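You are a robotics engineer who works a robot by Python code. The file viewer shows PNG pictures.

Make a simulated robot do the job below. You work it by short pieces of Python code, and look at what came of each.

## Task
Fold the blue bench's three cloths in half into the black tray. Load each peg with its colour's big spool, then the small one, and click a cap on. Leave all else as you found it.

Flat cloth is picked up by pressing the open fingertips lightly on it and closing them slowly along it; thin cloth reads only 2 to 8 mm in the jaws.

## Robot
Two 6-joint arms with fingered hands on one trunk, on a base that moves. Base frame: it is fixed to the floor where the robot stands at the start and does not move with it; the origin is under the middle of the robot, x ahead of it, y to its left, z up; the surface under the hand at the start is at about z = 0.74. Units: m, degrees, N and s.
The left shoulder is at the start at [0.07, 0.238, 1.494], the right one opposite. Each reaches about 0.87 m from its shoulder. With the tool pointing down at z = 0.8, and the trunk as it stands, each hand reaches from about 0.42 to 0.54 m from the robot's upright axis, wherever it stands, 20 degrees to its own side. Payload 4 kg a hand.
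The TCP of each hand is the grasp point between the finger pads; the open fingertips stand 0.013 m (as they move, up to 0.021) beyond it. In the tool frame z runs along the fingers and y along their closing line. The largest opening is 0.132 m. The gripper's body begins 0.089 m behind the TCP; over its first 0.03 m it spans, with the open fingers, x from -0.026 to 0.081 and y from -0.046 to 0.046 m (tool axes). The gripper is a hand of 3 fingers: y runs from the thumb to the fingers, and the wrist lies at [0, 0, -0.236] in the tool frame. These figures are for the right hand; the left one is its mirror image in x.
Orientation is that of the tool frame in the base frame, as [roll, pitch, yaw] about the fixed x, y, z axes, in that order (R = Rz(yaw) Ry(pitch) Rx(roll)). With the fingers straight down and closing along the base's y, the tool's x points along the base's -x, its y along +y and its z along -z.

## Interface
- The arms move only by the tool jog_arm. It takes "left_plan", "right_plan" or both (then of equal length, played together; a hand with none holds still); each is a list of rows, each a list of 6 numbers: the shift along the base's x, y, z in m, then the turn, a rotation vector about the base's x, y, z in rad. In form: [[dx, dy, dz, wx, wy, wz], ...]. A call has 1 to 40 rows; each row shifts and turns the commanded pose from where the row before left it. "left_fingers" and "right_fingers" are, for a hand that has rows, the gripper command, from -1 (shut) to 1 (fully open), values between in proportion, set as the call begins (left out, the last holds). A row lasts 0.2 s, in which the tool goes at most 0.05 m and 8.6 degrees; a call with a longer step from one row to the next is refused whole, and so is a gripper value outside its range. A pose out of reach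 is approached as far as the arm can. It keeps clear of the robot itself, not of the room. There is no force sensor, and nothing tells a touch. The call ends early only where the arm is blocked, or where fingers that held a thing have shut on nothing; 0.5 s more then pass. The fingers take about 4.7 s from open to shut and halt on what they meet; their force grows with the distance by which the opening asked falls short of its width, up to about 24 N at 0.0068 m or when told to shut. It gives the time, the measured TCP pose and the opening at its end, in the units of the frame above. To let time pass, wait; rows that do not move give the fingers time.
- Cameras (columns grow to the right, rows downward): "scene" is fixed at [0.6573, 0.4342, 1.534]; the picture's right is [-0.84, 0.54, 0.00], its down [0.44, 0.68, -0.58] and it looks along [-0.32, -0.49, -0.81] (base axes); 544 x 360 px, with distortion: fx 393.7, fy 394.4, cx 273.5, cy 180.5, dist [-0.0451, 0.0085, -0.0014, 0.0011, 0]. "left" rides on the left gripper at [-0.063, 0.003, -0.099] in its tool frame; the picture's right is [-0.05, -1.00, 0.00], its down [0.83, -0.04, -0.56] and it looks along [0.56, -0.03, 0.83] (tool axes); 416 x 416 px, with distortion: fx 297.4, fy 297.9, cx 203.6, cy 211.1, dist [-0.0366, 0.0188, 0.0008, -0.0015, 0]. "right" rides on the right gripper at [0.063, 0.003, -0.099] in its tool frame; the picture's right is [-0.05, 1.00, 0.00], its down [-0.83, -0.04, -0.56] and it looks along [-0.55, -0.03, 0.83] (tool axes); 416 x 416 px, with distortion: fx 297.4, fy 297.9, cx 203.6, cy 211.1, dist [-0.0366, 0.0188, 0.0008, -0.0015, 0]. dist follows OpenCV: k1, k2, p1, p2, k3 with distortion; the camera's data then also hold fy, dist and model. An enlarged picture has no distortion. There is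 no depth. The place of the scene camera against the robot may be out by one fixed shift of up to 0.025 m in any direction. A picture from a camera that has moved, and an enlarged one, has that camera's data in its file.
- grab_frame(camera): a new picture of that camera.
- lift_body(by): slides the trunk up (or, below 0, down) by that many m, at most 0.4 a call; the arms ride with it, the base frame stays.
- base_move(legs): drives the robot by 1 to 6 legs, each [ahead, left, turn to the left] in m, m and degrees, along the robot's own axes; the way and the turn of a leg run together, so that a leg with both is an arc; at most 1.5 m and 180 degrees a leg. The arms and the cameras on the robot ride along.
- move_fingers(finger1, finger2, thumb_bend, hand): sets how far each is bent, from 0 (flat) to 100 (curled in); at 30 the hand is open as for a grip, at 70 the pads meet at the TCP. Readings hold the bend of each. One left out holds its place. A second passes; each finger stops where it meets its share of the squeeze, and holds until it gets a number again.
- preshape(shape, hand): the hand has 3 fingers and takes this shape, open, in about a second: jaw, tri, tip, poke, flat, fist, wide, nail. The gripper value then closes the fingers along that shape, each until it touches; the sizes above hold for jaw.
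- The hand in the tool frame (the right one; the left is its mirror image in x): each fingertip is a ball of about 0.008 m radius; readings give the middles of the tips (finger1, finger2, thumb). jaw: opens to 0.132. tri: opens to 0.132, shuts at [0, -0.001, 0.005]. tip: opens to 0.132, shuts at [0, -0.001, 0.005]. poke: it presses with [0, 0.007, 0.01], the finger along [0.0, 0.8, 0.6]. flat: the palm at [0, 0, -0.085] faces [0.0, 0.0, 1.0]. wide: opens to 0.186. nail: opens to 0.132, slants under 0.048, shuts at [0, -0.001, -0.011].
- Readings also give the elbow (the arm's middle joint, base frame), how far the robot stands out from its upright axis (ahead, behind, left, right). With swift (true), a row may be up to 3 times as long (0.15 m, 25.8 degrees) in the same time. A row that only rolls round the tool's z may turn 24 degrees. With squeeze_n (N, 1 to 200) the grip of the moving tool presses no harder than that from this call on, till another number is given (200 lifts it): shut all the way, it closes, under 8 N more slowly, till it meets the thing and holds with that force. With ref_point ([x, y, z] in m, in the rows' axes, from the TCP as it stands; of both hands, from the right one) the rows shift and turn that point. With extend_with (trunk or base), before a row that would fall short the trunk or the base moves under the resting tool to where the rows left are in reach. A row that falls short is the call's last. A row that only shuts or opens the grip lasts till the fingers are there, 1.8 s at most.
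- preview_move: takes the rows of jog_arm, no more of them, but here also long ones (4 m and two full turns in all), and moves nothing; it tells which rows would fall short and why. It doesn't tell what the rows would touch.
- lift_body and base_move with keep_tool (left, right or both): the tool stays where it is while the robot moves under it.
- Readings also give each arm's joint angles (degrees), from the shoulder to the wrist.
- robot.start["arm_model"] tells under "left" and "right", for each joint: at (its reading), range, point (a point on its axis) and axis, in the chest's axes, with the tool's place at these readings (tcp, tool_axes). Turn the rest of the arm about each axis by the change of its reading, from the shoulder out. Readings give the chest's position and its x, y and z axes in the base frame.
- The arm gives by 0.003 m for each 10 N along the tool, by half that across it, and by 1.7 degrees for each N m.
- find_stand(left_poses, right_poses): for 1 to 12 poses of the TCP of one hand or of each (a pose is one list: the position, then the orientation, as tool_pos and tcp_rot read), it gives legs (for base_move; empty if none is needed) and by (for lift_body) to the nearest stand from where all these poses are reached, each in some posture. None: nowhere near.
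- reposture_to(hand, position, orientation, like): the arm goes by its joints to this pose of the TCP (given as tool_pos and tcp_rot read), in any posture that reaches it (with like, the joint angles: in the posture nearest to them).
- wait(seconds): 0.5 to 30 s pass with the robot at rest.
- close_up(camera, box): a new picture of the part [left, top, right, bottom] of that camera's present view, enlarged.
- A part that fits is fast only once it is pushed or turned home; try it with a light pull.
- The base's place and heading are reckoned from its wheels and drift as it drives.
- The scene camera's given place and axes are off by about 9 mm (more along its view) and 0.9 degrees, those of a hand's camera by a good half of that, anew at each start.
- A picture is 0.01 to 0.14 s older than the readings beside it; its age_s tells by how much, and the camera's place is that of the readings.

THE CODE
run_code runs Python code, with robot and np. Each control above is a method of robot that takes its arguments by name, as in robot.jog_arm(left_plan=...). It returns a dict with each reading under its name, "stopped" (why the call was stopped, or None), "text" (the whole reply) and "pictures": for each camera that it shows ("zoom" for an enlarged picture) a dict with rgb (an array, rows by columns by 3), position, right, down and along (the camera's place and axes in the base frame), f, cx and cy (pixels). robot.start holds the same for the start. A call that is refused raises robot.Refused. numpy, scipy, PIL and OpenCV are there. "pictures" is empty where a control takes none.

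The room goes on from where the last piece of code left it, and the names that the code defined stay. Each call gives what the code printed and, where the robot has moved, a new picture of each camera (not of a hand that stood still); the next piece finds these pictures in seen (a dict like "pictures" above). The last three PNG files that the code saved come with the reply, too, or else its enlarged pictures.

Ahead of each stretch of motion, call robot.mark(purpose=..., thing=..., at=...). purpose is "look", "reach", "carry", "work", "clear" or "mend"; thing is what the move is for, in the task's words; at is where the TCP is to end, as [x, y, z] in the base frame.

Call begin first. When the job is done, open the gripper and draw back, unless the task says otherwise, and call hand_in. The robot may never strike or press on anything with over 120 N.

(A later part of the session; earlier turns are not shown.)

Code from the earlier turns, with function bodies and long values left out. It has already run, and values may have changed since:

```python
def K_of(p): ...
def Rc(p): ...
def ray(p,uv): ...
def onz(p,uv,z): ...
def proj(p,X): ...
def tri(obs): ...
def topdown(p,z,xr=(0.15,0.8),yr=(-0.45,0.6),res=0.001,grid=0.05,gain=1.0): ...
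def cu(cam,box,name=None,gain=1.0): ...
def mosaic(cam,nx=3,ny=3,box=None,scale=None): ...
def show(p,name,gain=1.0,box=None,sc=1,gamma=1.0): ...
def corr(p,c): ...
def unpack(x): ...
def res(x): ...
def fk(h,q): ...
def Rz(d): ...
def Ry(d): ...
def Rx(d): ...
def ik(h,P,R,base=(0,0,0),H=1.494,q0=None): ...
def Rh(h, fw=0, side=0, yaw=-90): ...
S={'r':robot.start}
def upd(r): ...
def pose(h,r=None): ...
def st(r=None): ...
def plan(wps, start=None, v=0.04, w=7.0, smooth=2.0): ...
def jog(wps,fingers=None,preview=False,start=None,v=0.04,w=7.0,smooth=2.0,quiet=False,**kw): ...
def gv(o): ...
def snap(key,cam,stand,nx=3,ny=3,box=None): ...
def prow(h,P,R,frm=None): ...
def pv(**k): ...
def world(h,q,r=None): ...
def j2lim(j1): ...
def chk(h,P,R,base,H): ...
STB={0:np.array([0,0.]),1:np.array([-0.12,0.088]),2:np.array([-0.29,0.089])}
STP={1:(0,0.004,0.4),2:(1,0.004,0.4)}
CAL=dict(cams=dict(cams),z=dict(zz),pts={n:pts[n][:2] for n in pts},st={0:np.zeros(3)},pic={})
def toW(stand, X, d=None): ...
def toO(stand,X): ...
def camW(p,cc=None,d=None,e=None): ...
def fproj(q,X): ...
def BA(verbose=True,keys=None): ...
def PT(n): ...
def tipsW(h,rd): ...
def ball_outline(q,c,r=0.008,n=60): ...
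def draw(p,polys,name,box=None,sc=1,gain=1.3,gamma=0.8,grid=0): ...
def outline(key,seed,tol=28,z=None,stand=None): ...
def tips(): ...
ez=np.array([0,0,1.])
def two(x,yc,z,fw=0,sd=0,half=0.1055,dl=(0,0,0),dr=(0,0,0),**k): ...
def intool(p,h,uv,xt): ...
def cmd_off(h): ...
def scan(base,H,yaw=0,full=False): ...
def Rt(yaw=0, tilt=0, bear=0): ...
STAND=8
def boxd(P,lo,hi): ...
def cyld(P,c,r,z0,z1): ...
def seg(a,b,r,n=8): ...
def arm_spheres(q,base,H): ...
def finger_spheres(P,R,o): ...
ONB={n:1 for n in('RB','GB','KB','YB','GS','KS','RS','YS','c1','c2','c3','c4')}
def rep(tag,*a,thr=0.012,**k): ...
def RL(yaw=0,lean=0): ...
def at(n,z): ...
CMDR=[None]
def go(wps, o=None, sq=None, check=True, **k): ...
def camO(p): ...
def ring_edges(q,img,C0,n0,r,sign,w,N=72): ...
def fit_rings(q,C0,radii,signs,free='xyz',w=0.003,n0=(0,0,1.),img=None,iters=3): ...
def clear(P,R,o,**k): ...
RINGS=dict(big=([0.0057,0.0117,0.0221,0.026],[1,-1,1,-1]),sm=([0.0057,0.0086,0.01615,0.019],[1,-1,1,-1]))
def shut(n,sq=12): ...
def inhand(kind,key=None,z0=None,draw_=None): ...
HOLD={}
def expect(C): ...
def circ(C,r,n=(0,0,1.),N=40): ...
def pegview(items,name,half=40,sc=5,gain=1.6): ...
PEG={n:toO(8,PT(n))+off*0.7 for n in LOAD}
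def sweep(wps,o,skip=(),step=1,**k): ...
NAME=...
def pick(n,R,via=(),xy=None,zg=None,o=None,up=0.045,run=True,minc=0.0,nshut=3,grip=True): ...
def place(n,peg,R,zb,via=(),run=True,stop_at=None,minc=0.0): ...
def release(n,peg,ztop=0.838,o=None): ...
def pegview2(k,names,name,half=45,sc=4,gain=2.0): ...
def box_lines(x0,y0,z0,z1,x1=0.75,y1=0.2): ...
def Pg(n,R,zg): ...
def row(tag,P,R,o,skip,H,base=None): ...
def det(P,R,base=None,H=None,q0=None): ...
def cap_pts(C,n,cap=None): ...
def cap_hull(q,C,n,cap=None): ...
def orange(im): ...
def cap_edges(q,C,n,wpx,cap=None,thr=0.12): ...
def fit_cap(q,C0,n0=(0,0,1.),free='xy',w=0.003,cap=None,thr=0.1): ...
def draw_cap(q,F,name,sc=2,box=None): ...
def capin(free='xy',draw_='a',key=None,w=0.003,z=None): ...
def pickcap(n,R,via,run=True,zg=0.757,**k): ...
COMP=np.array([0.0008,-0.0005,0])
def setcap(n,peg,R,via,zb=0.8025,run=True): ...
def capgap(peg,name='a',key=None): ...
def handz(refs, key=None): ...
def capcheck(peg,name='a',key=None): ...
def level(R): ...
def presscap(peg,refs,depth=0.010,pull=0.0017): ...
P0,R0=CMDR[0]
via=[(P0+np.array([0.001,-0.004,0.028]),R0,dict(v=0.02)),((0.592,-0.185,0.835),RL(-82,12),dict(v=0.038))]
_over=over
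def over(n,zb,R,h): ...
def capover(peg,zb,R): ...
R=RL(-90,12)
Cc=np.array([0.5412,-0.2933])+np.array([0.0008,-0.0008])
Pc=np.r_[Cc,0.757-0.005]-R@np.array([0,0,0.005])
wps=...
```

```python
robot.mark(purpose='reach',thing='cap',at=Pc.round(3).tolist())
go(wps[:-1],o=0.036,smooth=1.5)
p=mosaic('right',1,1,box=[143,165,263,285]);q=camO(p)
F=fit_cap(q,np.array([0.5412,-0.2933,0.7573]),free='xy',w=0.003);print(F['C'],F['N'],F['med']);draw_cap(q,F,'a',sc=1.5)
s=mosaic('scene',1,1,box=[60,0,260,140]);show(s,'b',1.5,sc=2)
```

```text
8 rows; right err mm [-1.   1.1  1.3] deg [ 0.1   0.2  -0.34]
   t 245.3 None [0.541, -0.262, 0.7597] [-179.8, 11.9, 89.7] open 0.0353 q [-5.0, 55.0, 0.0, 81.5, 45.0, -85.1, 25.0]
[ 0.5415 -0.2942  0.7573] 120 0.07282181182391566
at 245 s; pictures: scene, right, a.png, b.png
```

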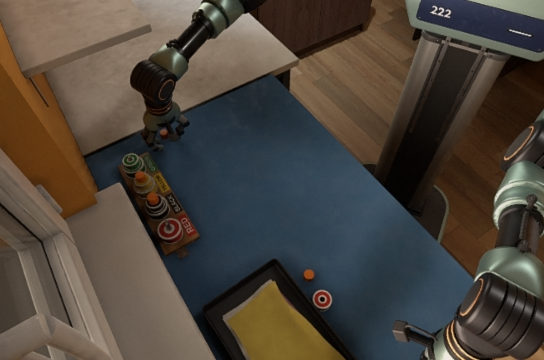

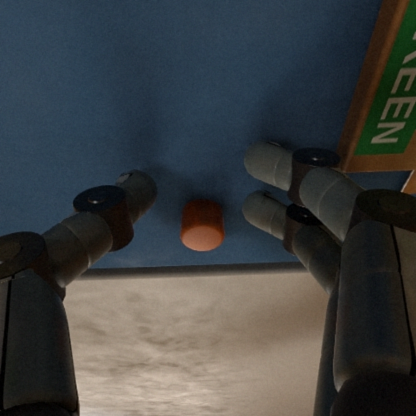

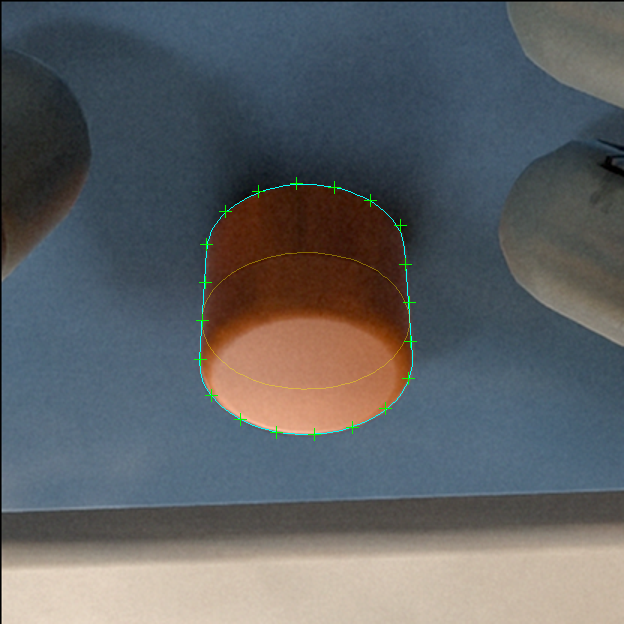

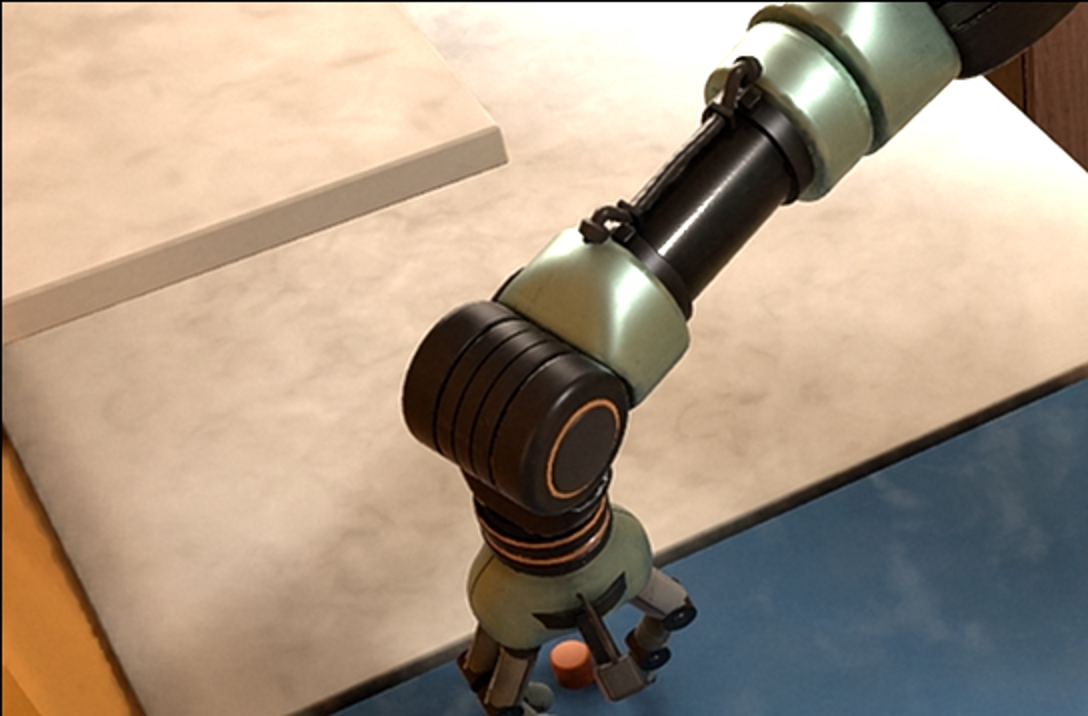

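```python
Pc=np.r_[0.5415-0.0015+0.001,-0.2942-0.0009,0.7557-0.005]-R@np.array([0,0,0.005]);print(Pc)
robot.mark(purpose='reach',thing='cap',at=Pc.round(3).tolist())
sweep([(Pc,R,dict(v=0.012))],0.036,skip=('c1',),smooth=1.5)
go([(Pc,R,dict(v=0.012))],smooth=1.5)
shut(2,sq=24);ONB['c1']=0;expect(np.array([0.5415,-0.2942,0.7573]))
F=capin(key='hc1');HOLD['C']=F['Ct'];G=capin('xyt',draw_='b',w=0.0015)
```

```text
[ 0.541  -0.2941  0.7556]
   sweep 5 rows, ik 0 shelf 19 {'table': (0, 4)}
   5 rows; right err mm [-1.1  0.7  1.2] deg [ 0.2   0.1  -0.22]
   t 246.7 None [0.5399, -0.2934, 0.7568] [-179.9, 11.8, 89.8] open 0.0364 q [-8.3, 58.8, 0.0, 78.8, 49.4, -80.5, 23.1]
   shut t 248.3 None [0.5395, -0.2933, 0.757] [-179.9, 11.9, 89.7] open 0.0133 [[0.0121, 0.0152, 0.0055], [-0.0122, 0.0145, 0.0051], [0.0006, -0.0125, 0.0041]]
   cap top (tool) [-0.0004  0.0042 -0.0002] world [ 0.5437 -0.2937  0.7573] tilt [0. 0.] N 73 res 0.038
   cap top (tool) [-0.0004  0.0041 -0.0002] world [ 0.5436 -0.2937  0.7573] tilt [-0.4  0. ] N 76 res 0.045
at 248 s; pictures: scene, right, a.png, b.png
```

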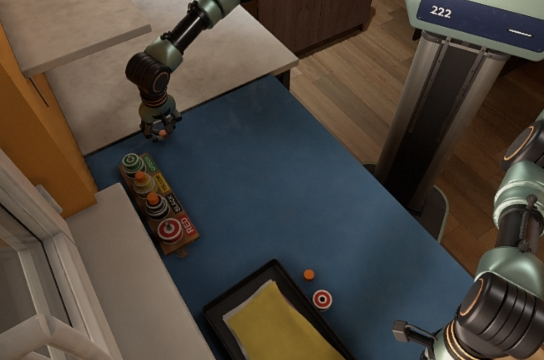

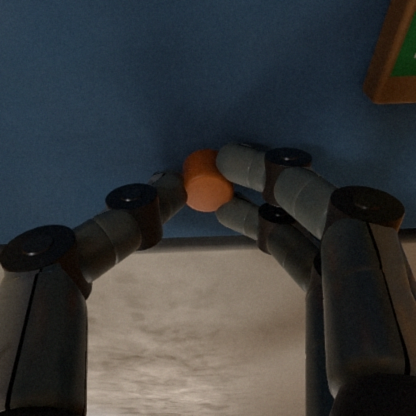

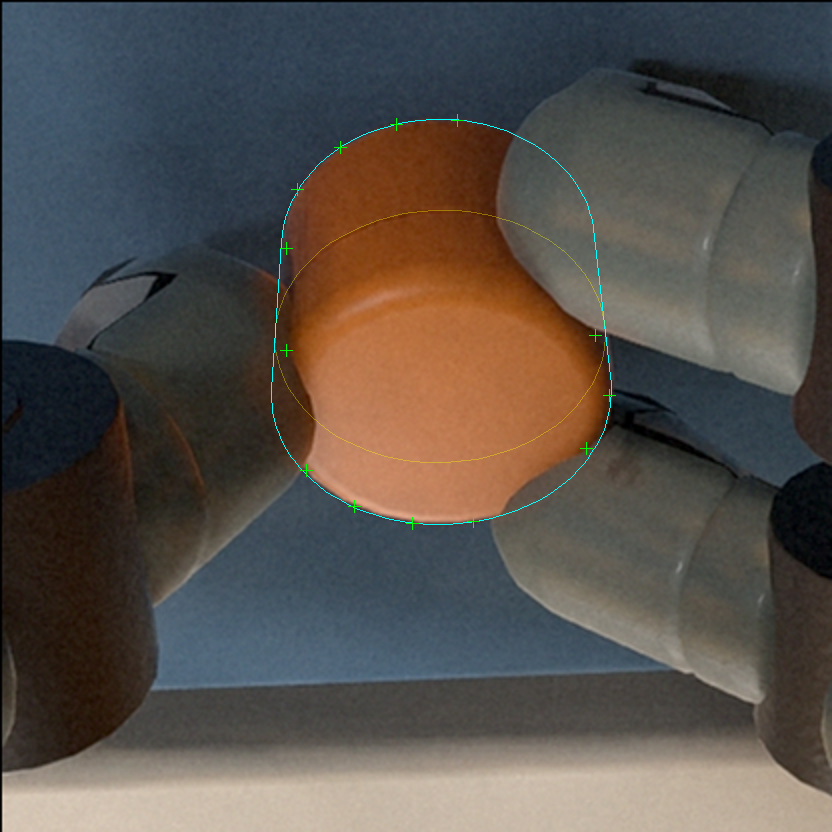

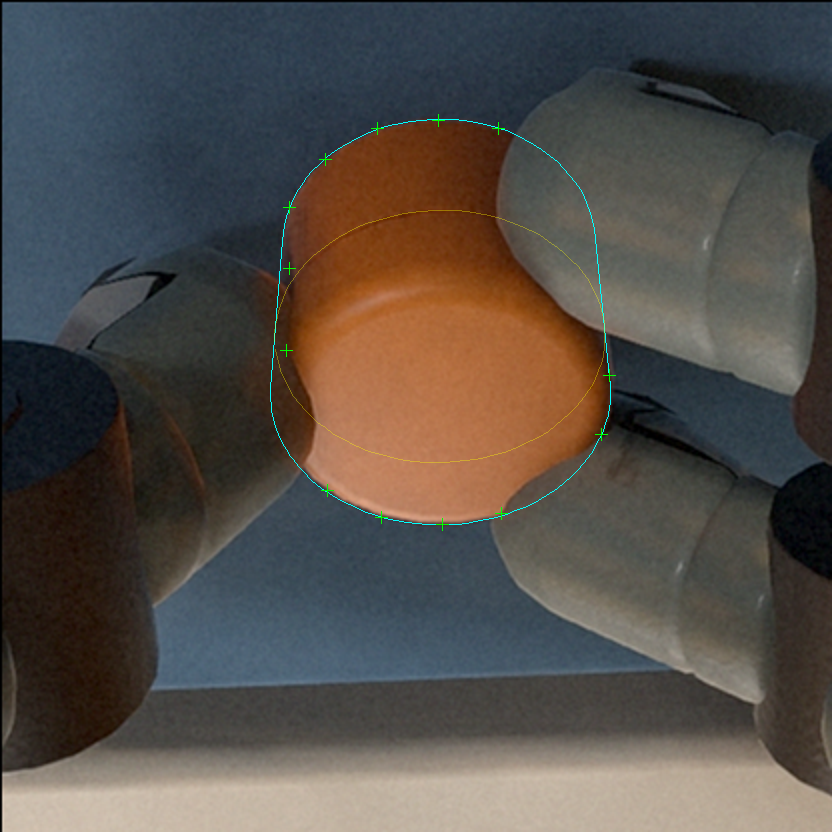

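```python
P0,R0=CMDR[0];R=RL(-90,12);PEG['pG']=np.array([0.6517,-0.2201,0.8075])
via=[(P0+np.array([0,0.005,0.004]),R0,dict(v=0.008)),((0.543,-0.243,0.765),RL(-90,13),dict(v=0.025)),((0.556,-0.213,0.797),RL(-90,13),dict(v=0.03)),((0.605,-0.21,0.833),RL(-90,13),dict(v=0.033))]
wps=via+[(capover('pG',0.818,R),R,dict(v=0.03)),(capover('pG',0.811,R),R,dict(n=1.5))]
m,sh=sweep(wps,0.014,skip=('pG',),smooth=1.5);assert m>0 and sh>0.012
robot.mark(purpose='carry',thing='cap',at=capover('pG',0.8025,R).round(3).tolist())
go(wps,smooth=1.5)
F=capin('xy',key='g0',w=0.002);G=capin('xyt',draw_='b',w=0.0015)
p=mosaic('right',1,1,box=[133,85,273,225]);q=camO(p);rs,sg=RINGS['sm']
H_=fit_rings(q,np.r_[PEG['pG'][:2],0.7962],rs[1:3],sg[1:3],free='xy',w=0.0012);print(H_['C'],H_['N'],H_['med'])
```

```text
sweep 11 rows, ik 0 shelf 17 {'table': (1, 0)}
   11 rows; right err mm [-0.8  0.9  1.2] deg [-0.1  -0.1  -0.28]
   t 250.8 None [0.6475, -0.2193, 0.8289] [179.9, 12.1, 89.7] open 0.0129 q [28.1, 42.9, 0.0, 60.8, 25.2, -97.5, 9.9]
   cap top (tool) [-0.0001  0.0041 -0.0003] world [ 0.6516 -0.2193  0.8292] tilt [-0.2  0.2] N 76 res 0.093
   cap top (tool) [-0.001   0.0041 -0.0001] world [ 0.6516 -0.2203  0.8292] tilt [-0.3 -4.9] N 73 res 0.041
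[ 0.6513 -0.2197  0.7962] [38, 42] 0.040355596180364356
at 251 s; pictures: scene, right, a.png, b.png
```

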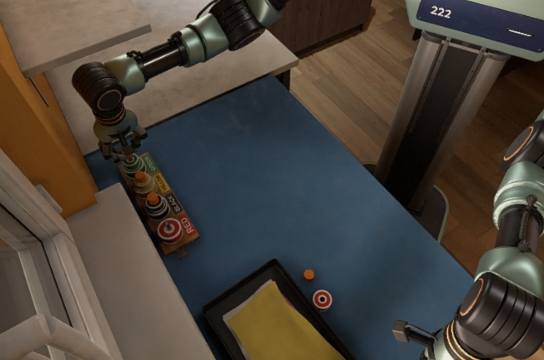

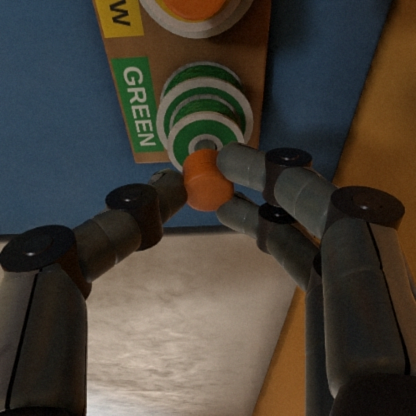

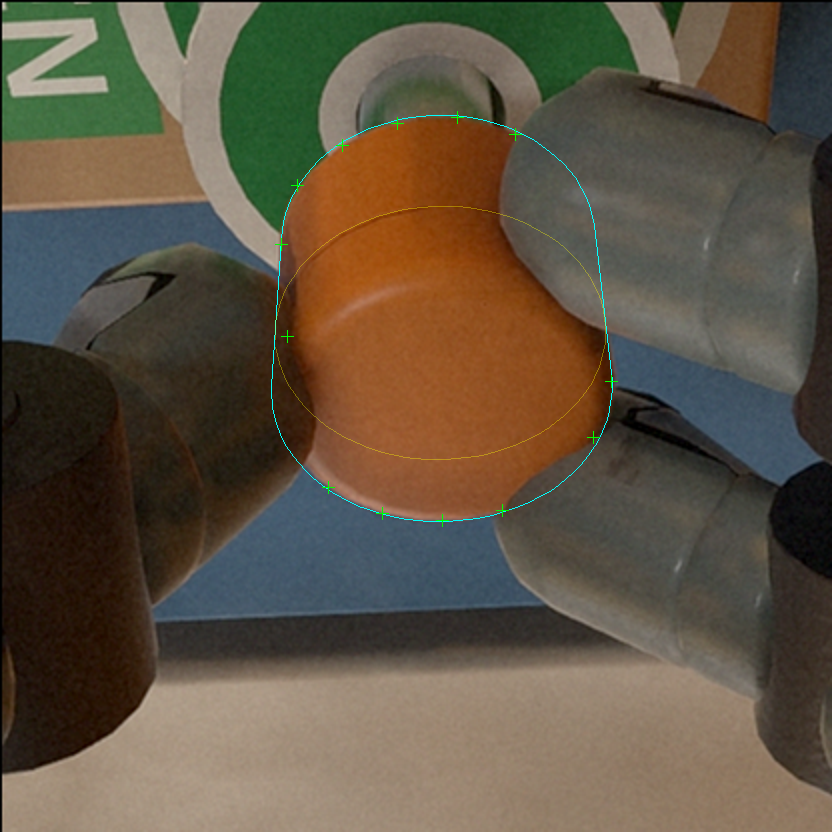

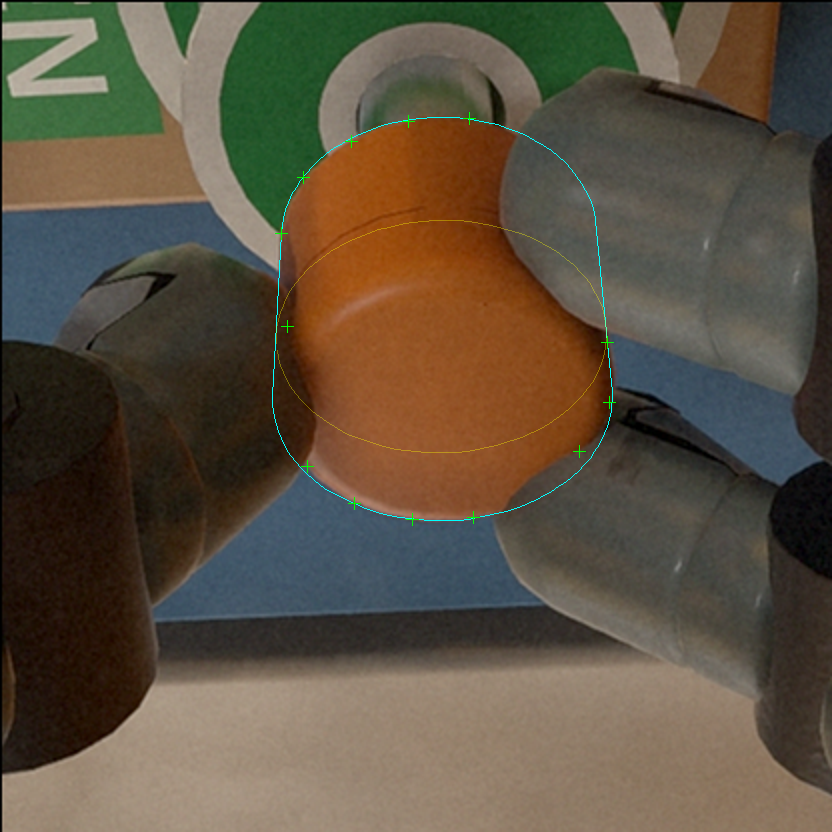

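```python
P,R=CMDR[0];z0=pose('right')[0][2]
P1=P+np.array([-0.0004,-0.0004,-0.003]);P2=P1+np.array([0,0,-0.0075]);P3=np.r_[P1[:2]+np.array([0,-0.0007]),P[2]-0.0231]
robot.mark(purpose='work',thing='cap',at=np.r_[P1[:2],0.8145].round(3).tolist())
go([(P1,R,dict(v=0.004)),(P2,R,dict(v=0.004)),(P3,R,dict(v=0.003))],smooth=1.0)
z1=pose('right')[0][2];F=capin('xy',draw_='b',w=0.002,key='g1')
print('went in',round((z0-z1)*1e3,1),'force ~',round((z1-CMDR[0][0][2]-0.0012)/0.0003),S['r']['right_fingertips'])
```

```text
8 rows; right err mm [-0.8  1.7  8.9] deg [-0.2  -0.39 -0.42]
   t 252.5 None [0.6471, -0.2196, 0.8135] [179.6, 12.2, 89.5] open 0.0136 q [28.2, 41.8, 0.0, 58.0, 24.0, -94.6, 9.3]
   cap top (tool) [-0.0008  0.0038 -0.0001] world [ 0.6509 -0.2204  0.8138] tilt [-0.5  0.3] N 82 res 0.195
went in 15.4 force ~ 26 [[0.0121, 0.0141, 0.0039], [-0.0117, 0.0128, 0.0044], [-0.0002, -0.0134, 0.0032]]
at 253 s; pictures: scene, right, b.png
```

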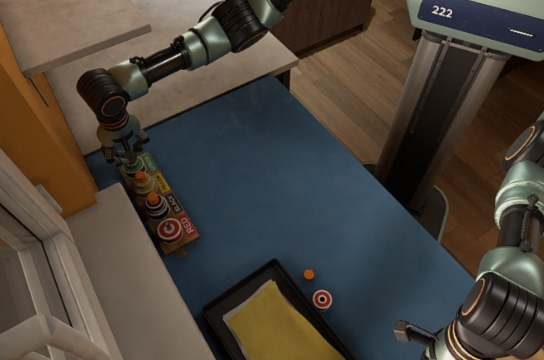

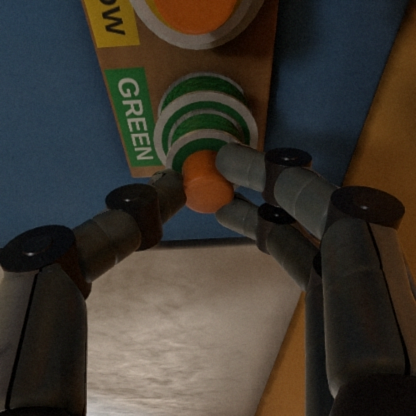

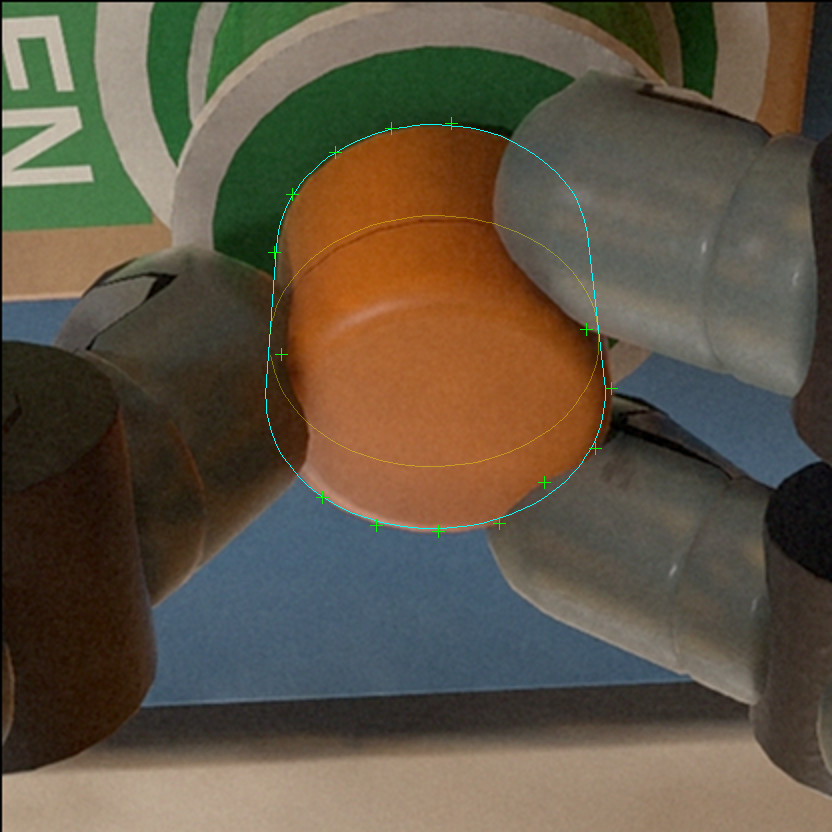

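```python
robot.mark(purpose='work',thing='cap',at=np.r_[P1[:2],0.8154].round(3).tolist())
go([(np.r_[P1[:2],0.8154],R,dict(v=0.004))],smooth=1.0)
F=capin('xy',draw_='a',w=0.002,key='g2')
```

```text
4 rows; right err mm [-0.8  1.2 -0.2] deg [-0.   -0.1  -0.38]
   t 253.8 None [0.6471, -0.2194, 0.8152] [179.9, 12.0, 89.6] open 0.0129 q [27.8, 42.2, 0.0, 59.2, 24.6, -95.5, 9.6]
   cap top (tool) [-0.0001  0.0042 -0.0003] world [ 0.6513 -0.2194  0.8155] tilt [-0.2  0.1] N 75 res 0.039
at 254 s; pictures: scene, a.png
```

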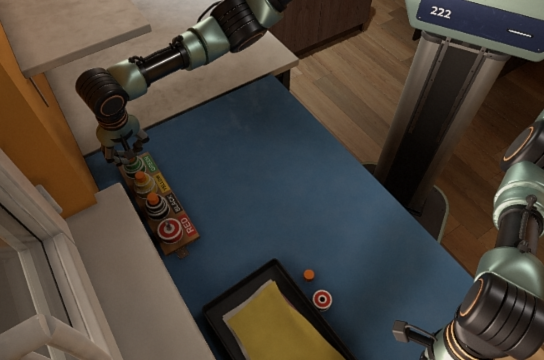

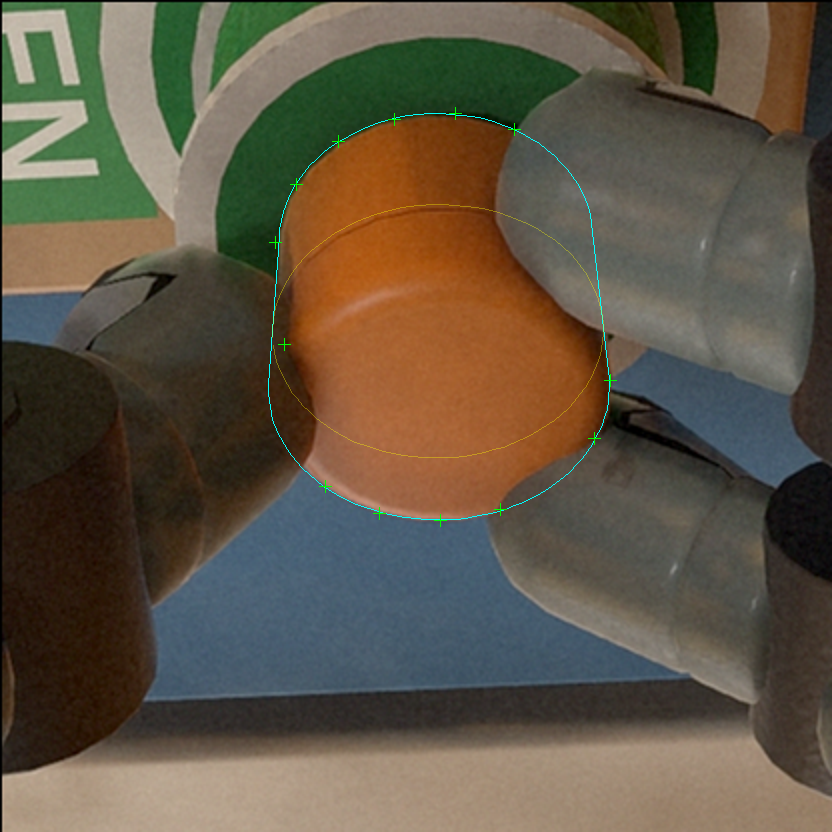

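```python
release('c1','pG',ztop=0.836,o=0.034)
capcheck('pG','c',key='g4')
b0=np.array(S['r']['robot x, y, heading'])
for db in((0,0.06,0),(0,0.08,0),(0,0.10,0),(0,0.12,0),(0,0,8),(0,0,12),(-0.005,0.04,6)):
    b=tuple(b0+db);out=[]
    for n,R,P in(('RS',RL(15,0),Pg('RS',RL(15,0),0.7565)),('RShi',RL(15,0),Pg('RS',RL(15,0),0.80)),('c4hi',RL(15,0),Pg('c4',RL(15,0),0.80)),('pR',RL(0,0),np.r_[PEG['pR'][:2],0.795]),('pRhi',RL(0,0),np.r_[PEG['pR'][:2],0.84])):
        q_,e,_=clear(P,R,0.04,base=b);out.append(f"{n} j1 {q_[0]:.0f} j2 {q_[1]:.1f}/{float(j2lim(q_[0])):.1f} j4 {q_[3]:.0f} j6 {q_[5]:.0f} e{e}")
    print(db,' | '.join(out))
show(mosaic('left',2,2),'a',1.4,gamma=0.8)
```

```text
sweep 6 rows, ik 0 shelf 18 {}
   6 rows; right err mm [-0.5  0.   0.9] deg [-0.1  -0.1  -0.38]
   t 256.3 None [0.6474, -0.2206, 0.8369] [179.9, 12.1, 89.6] open 0.0333 q [27.9, 43.7, 0.0, 62.0, 25.9, -98.5, 10.1]
   cap top [ 0.6512 -0.2191  0.8157] [-0.0005  0.001   0.0082] 120 0.076
(0, 0.06, 0) RS j1 24 j2 -13.4/-11.7 j4 74 j6 -98 e0.0 | RShi j1 24 j2 -14.5/-11.9 j4 81 j6 -106 e0.0 | c4hi j1 17 j2 -9.4/-10.5 j4 92 j6 -110 e0.0 | pR j1 33 j2 30.2/-14.5 j4 58 j6 -94 e0.0 | pRhi j1 34 j2 32.2/-14.6 j4 64 j6 -101 e0.0
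(0, 0.08, 0) RS j1 21 j2 -11.6/-11.2 j4 78 j6 -100 e0.0 | RShi j1 22 j2 -12.6/-11.5 j4 84 j6 -107 e0.0 | c4hi j1 16 j2 -6.7/-10.1 j4 95 j6 -111 e0.0 | pR j1 32 j2 32.5/-14.1 j4 58 j6 -94 e0.0 | pRhi j1 33 j2 34.7/-14.3 j4 64 j6 -101 e0.0
(0, 0.1, 0) RS j1 19 j2 -9.6/-10.8 j4 82 j6 -101 e0.0 | RShi j1 20 j2 -10.5/-11.1 j4 88 j6 -108 e0.0 | c4hi j1 14 j2 -3.8/-10.0 j4 98 j6 -112 e0.0 | pR j1 31 j2 34.7/-13.8 j4 58 j6 -93 e0.0 | pRhi j1 31 j2 37.2/-13.9 j4 64 j6 -100 e0.0
(0, 0.12, 0) RS j1 17 j2 -7.4/-10.4 j4 85 j6 -102 e0.0 | RShi j1 19 j2 -8.1/-10.7 j4 91 j6 -110 e0.0 | c4hi j1 12 j2 -0.6/-10.0 j4 100 j6 -113 e0.0 | pR j1 30 j2 36.9/-13.5 j4 57 j6 -93 e0.0 | pRhi j1 30 j2 39.5/-13.6 j4 64 j6 -99 e0.0
(0, 0, 8) RS j1 26 j2 -9.5/-12.2 j4 72 j6 -98 e0.0 | RShi j1 27 j2 -10.3/-12.5 j4 78 j6 -105 e0.0 | c4hi j1 19 j2 -5.6/-10.7 j4 91 j6 -110 e0.0 | pR j1 26 j2 36.2/-12.2 j4 65 j6 -95 e0.0 | pRhi j1 26 j2 38.9/-12.4 j4 71 j6 -101 e0.0
(0, 0, 12) RS j1 23 j2 -4.9/-11.6 j4 77 j6 -100 e0.0 | RShi j1 24 j2 -5.3/-11.8 j4 83 j6 -107 e0.0 | c4hi j1 16 j2 0.3/-10.2 j4 95 j6 -111 e0.0 | pR j1 19 j2 43.5/-10.7 j4 69 j6 -93 e0.0 | pRhi j1 19 j2 47.1/-10.8 j4 74 j6 -98 e0.0
(-0.005, 0.04, 6) RS j1 23 j2 -7.9/-11.5 j4 77 j6 -100 e0.0 | RShi j1 24 j2 -8.6/-11.8 j4 83 j6 -107 e0.0 | c4hi j1 16 j2 -2.9/-10.3 j4 95 j6 -111 e0.0 | pR j1 27 j2 37.5/-12.5 j4 62 j6 -94 e0.0 | pRhi j1 27 j2 40.2/-12.7 j4 68 j6 -100 e0.0
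at 256 s; pictures: scene, right, b.png, c.png, a.png
```

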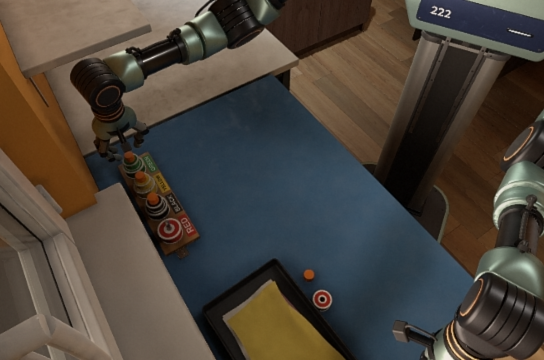

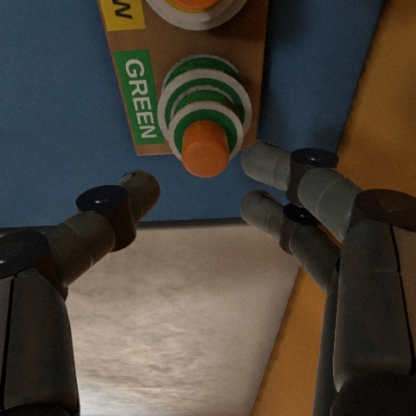

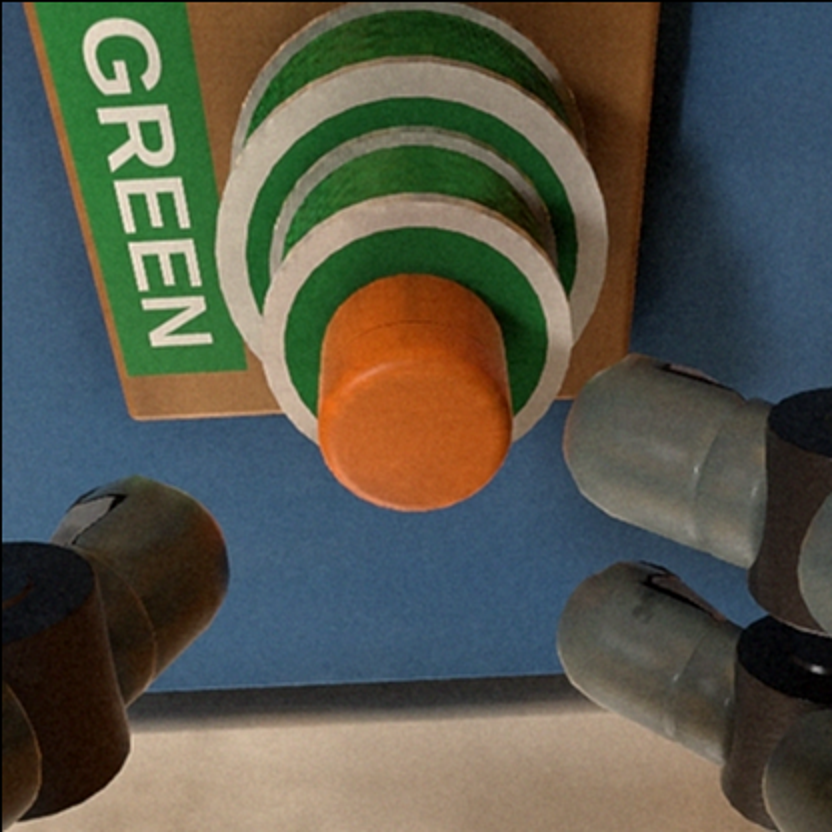

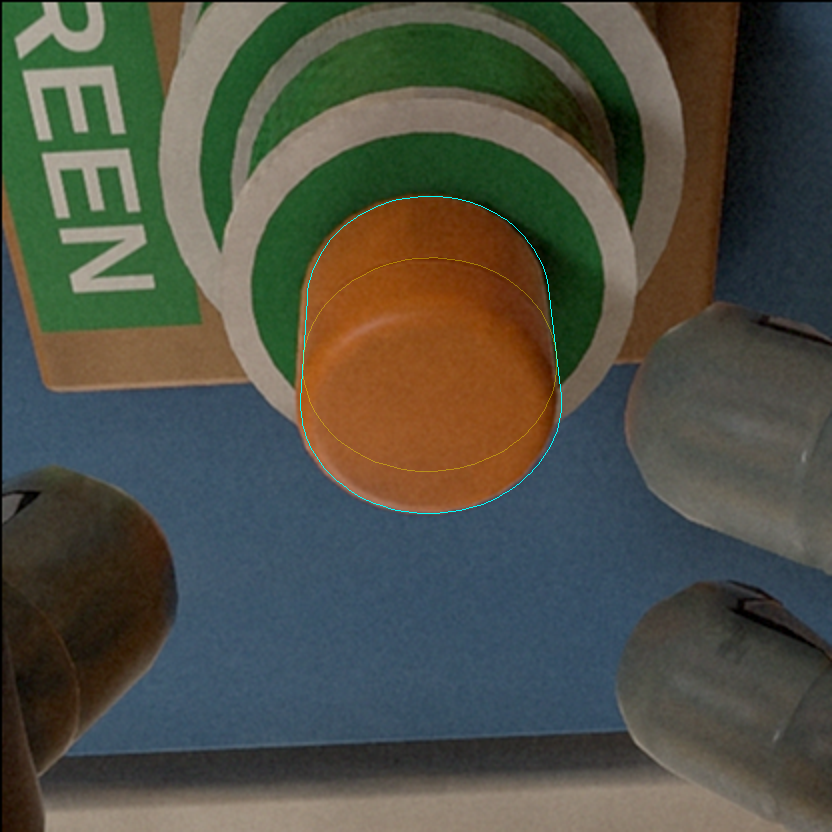

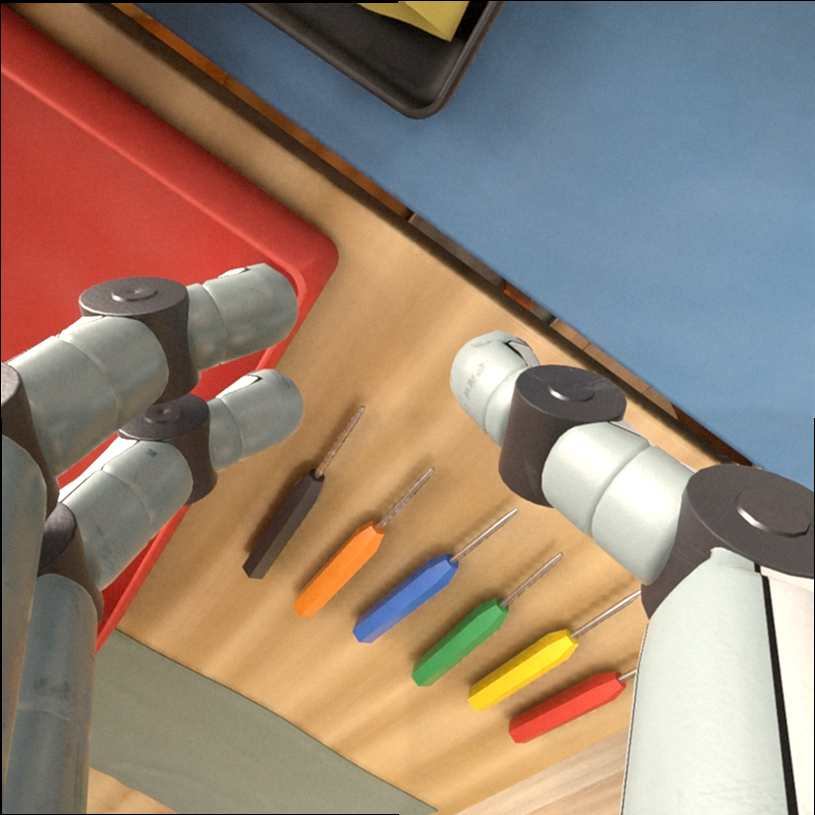

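```python
wps=[((0.612,-0.188,0.838),RL(-76,12),dict(v=0.03)),((0.565,-0.12,0.838),RL(-45,6),dict(v=0.035))]
m,sh=sweep(wps,0.048,smooth=1.5);assert m>0.003 and sh>0.012
robot.mark(purpose='reach',thing=NAME['RS'],at=[0.459,0.296,0.757])
go(wps,o=0.048,smooth=1.5)
r=upd(robot.base_move(legs=[[0,0,11]]));print(r['stopped'],r['robot x, y, heading'],r['right_tool_pos'],r['right_tcp_rot'],r['left_tool_pos'],r['time_s'])
STB[9]=np.array(r['robot x, y, heading'][:2]);STP[9]=(8,0.008,1.0);CAL['st'][9]=CAL['st'][8].copy();STAND=9;CMDR[0]=None
p=snap('r37','right',STAND,3,3,None);q=camO(p)
pl=[(fproj(q,PEG[n][None]),'cyan') for n in('pR',)]+[(fproj(q,(PEG[n]+ez*0.0075)[None]),'cyan') for n in('pK','pY','pG')]
draw(p,pl,'a',sc=0.9);print([x[0] for x in pl]);print(STP[8],STB[8])
```

```text
sweep 9 rows, ik 0 shelf 19 {}
   9 rows; right err mm [-0.9  0.8  0.8] deg [-0.07 -0.07 -0.1 ]
   t 258.6 None [0.5641, -0.1192, 0.8388] [180.0, 6.1, 134.9] open 0.0469 q [8.5, 45.5, 0.0, 94.9, 40.0, -100.5, -12.1]
None [-0.0808, 0.0791, 41.3] [0.5898, 0.0058, 0.8393] [179.9, 6.0, 145.7] [0.3585, 0.5954, 0.885] 260.3
[array([[678.2389, 679.4549]]), array([[441.322 , 824.2099]]), array([[255.8947, 915.8802]]), array([[110.1988, 988.7004]])]
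(7, 0.008, 1.0) [-0.0752  0.0796]
at 260 s; pictures: scene, right, left, a.png
```

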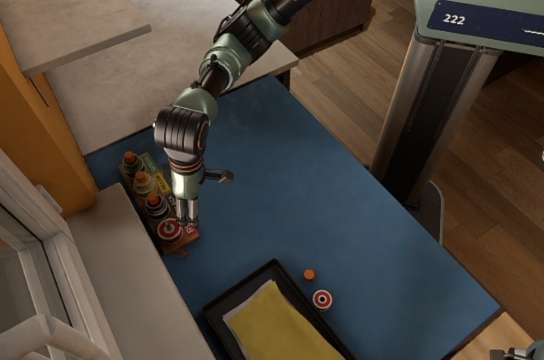

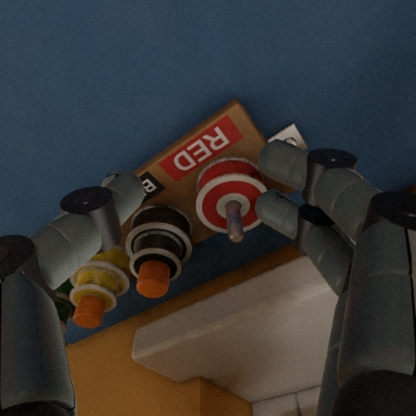

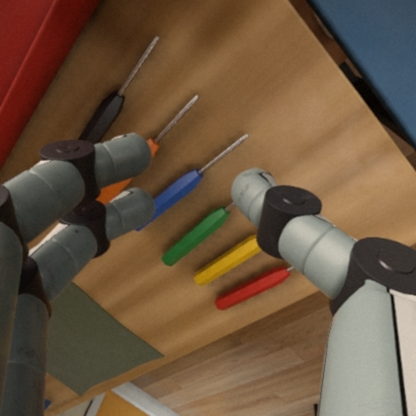

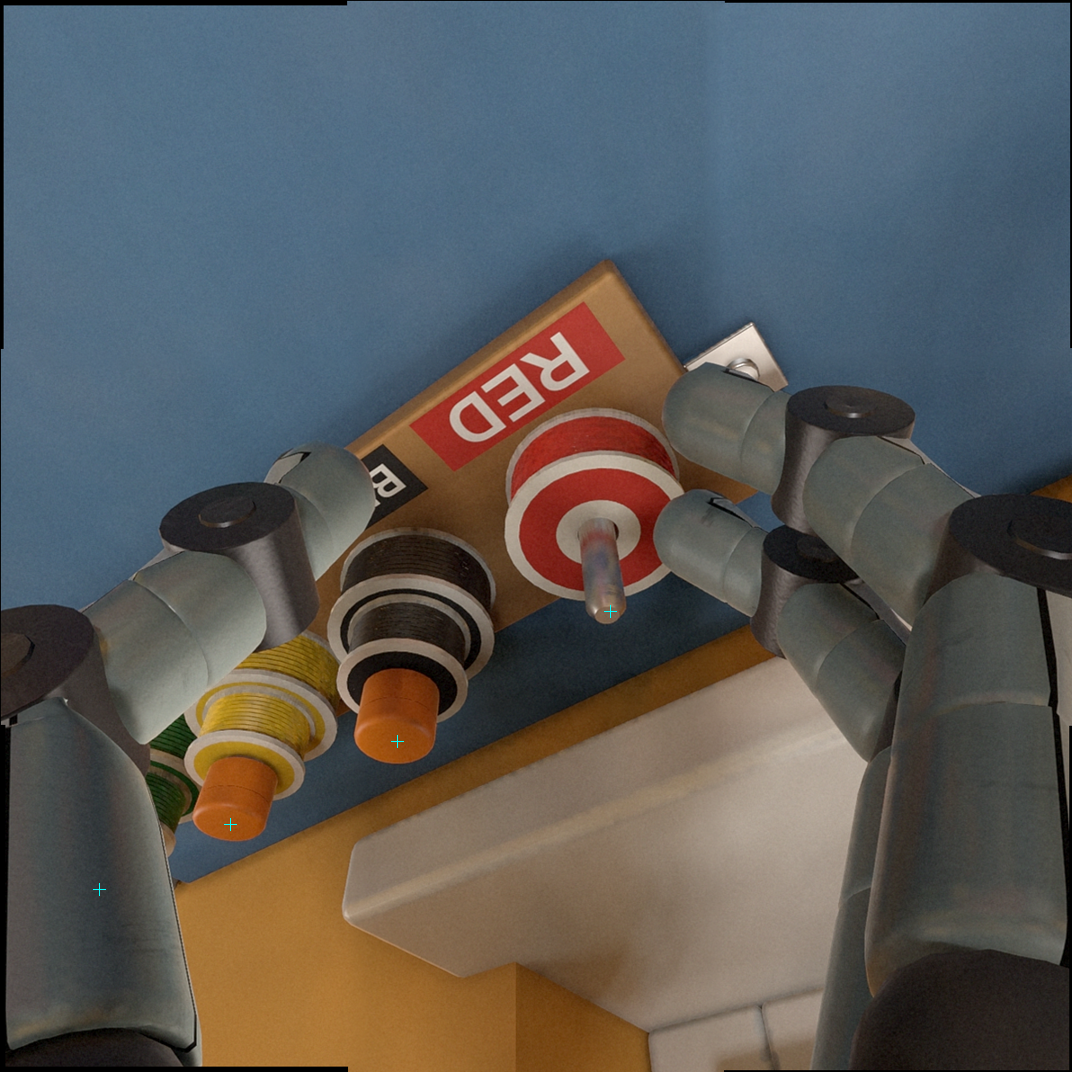

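```python
ims=[]
uv=fproj(q,PEG['pR'][None])[0];a=np.linspace(0,2*np.pi,40);c=PEG['pR']+0.003*np.c_[np.cos(a),np.sin(a),0*a]
draw(p,[(fproj(q,c),'cyan')],'b',box=[uv[0]-45,uv[1]-45,uv[0]+45,uv[1]+45],sc=6,gain=1.5,grid=10)
G=fit_rings(q,np.r_[PEG['pR'][:2],0.7763],RINGS['big'][0][1:],RINGS['big'][1][1:],free='xyz',w=0.002);print('big red',G['C'],G['N'],G['med'])
p2=mosaic('right',1,1,box=[60,230,200,340]);q2=camO(p2);pl=[]
for n in('pK','pY'):
    G=fit_rings(q2,np.r_[PEG[n][:2],0.7961],RINGS['sm'][0][2:],RINGS['sm'][1][2:],free='xy',w=0.0015);print(n,G['C'],G['C']-PEG[n],G['N'],G['med'])
    pl.append((cap_hull(q2,np.r_[PEG[n][:2]+np.array([0,-0.0006]),0.8148],ez)[0],'cyan'))
draw(q2,pl,'a',sc=2)
for y in(5,10,15,20): 
    R=RL(y,0);rep(f'RS {y}',Pg('RS',R,0.7565),R,0.046,skip=('RS',),thr=0.02)
```

```text
big red [ 0.6509 -0.0107  0.776 ] [61, 53, 53] 0.06254700593658936
pK [ 0.6507 -0.081   0.7961] [-0.0001 -0.0011 -0.0114] [55, 36] 0.0770840265388699
pY [ 0.6505 -0.1508  0.7961] [-0.0006 -0.0007 -0.0114] [54, 37] 0.08884294835237623
RS 5 q [ 24.4  -5.4  74.7  -5.  -99.3 -52.3] e 0.0 shelf 365 {'table': 3, 'tray': 0, 'c4': 8}
RS 10 q [ 24.4  -5.4  74.7  -5.  -99.3 -57.3] e 0.0 shelf 365 {'table': 3, 'tray': 3, 'c4': 9}
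RS 15 q [ 24.4  -5.4  74.7  -5.  -99.3 -62.3] e 0.0 shelf 365 {'table': 3, 'tray': 4, 'c4': 12}
RS 20 q [ 24.4  -5.4  74.7  -5.  -99.3 -67.3] e 0.0 shelf 365 {'table': 3, 'tray': 1, 'c4': 14}
at 260 s; pictures: b.png, a.png
```

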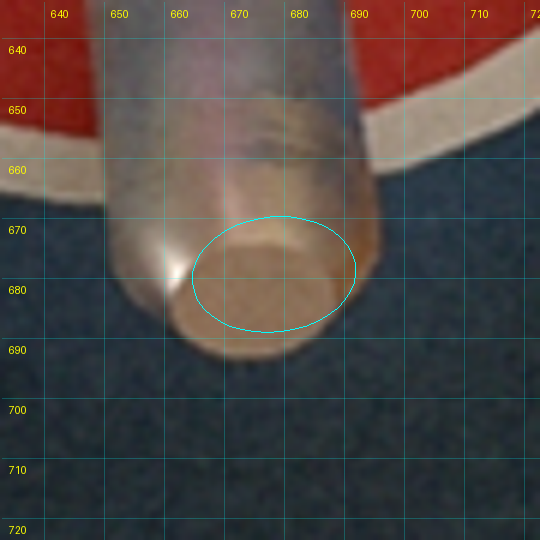

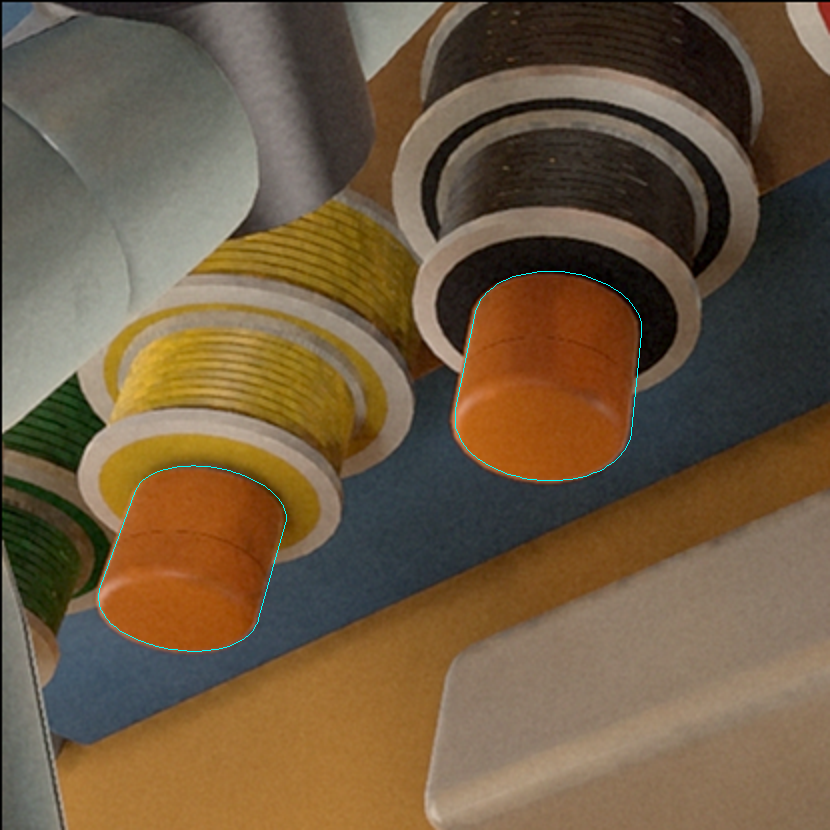

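```python
PEG['pR']=np.r_[onz(q,(674.5,683.5),0.8078)[:2],0.8075];print(PEG['pR'])
for n in('pK','pY','pG'): PEG[n]=PEG[n]+np.array([0,-0.0008,0])
R=RL(13,0);Pr=Pg('RS',R,0.7565)
wps=[((0.52,0.165,0.83),RL(-10,2),dict(v=0.045)),(Pr+np.array([0,-0.012,0.05]),R,dict(v=0.04)),(Pr+ez*0.032,R,dict(v=0.018))]
m,sh=sweep(wps,0.046,smooth=1.5);assert m>0.003
robot.mark(purpose='reach',thing=NAME['RS'],at=Pr.round(3).tolist())
go(wps,o=0.046,smooth=1.5)
p=snap('r38','right',STAND,3,3,None);q=camO(p)
G=fit_rings(q,toO(STAND,PT('RS')),*RINGS['sm'],free='xy',w=0.003);G=fit_rings(q,G['C'],*RINGS['sm'],free='xyz',w=0.0012);print(G['C'],G['N'],G['med'],toO(STAND,PT('RS')))
show(p,'a',1.5,gamma=0.75,sc=0.9)
```

```text
[ 0.6505 -0.011   0.8075]
   sweep 10 rows, ik 0 shelf 120 {}
   10 rows; right err mm [-0.3 -0.3  0. ] deg [-0.15 -0.24 -0.  ]
   t 263.3 None [0.4593, 0.2952, 0.7885] [-179.8, 0.2, -167.0] open 0.0455 q [25.2, -6.8, 0.0, 79.7, -6.7, -104.7, -60.5]
[0.4608 0.2947 0.7597] [69, 72, 72, 72] 0.03495759528698372 [0.4596 0.2955 0.7599]
at 263 s; pictures: scene, right, a.png
```

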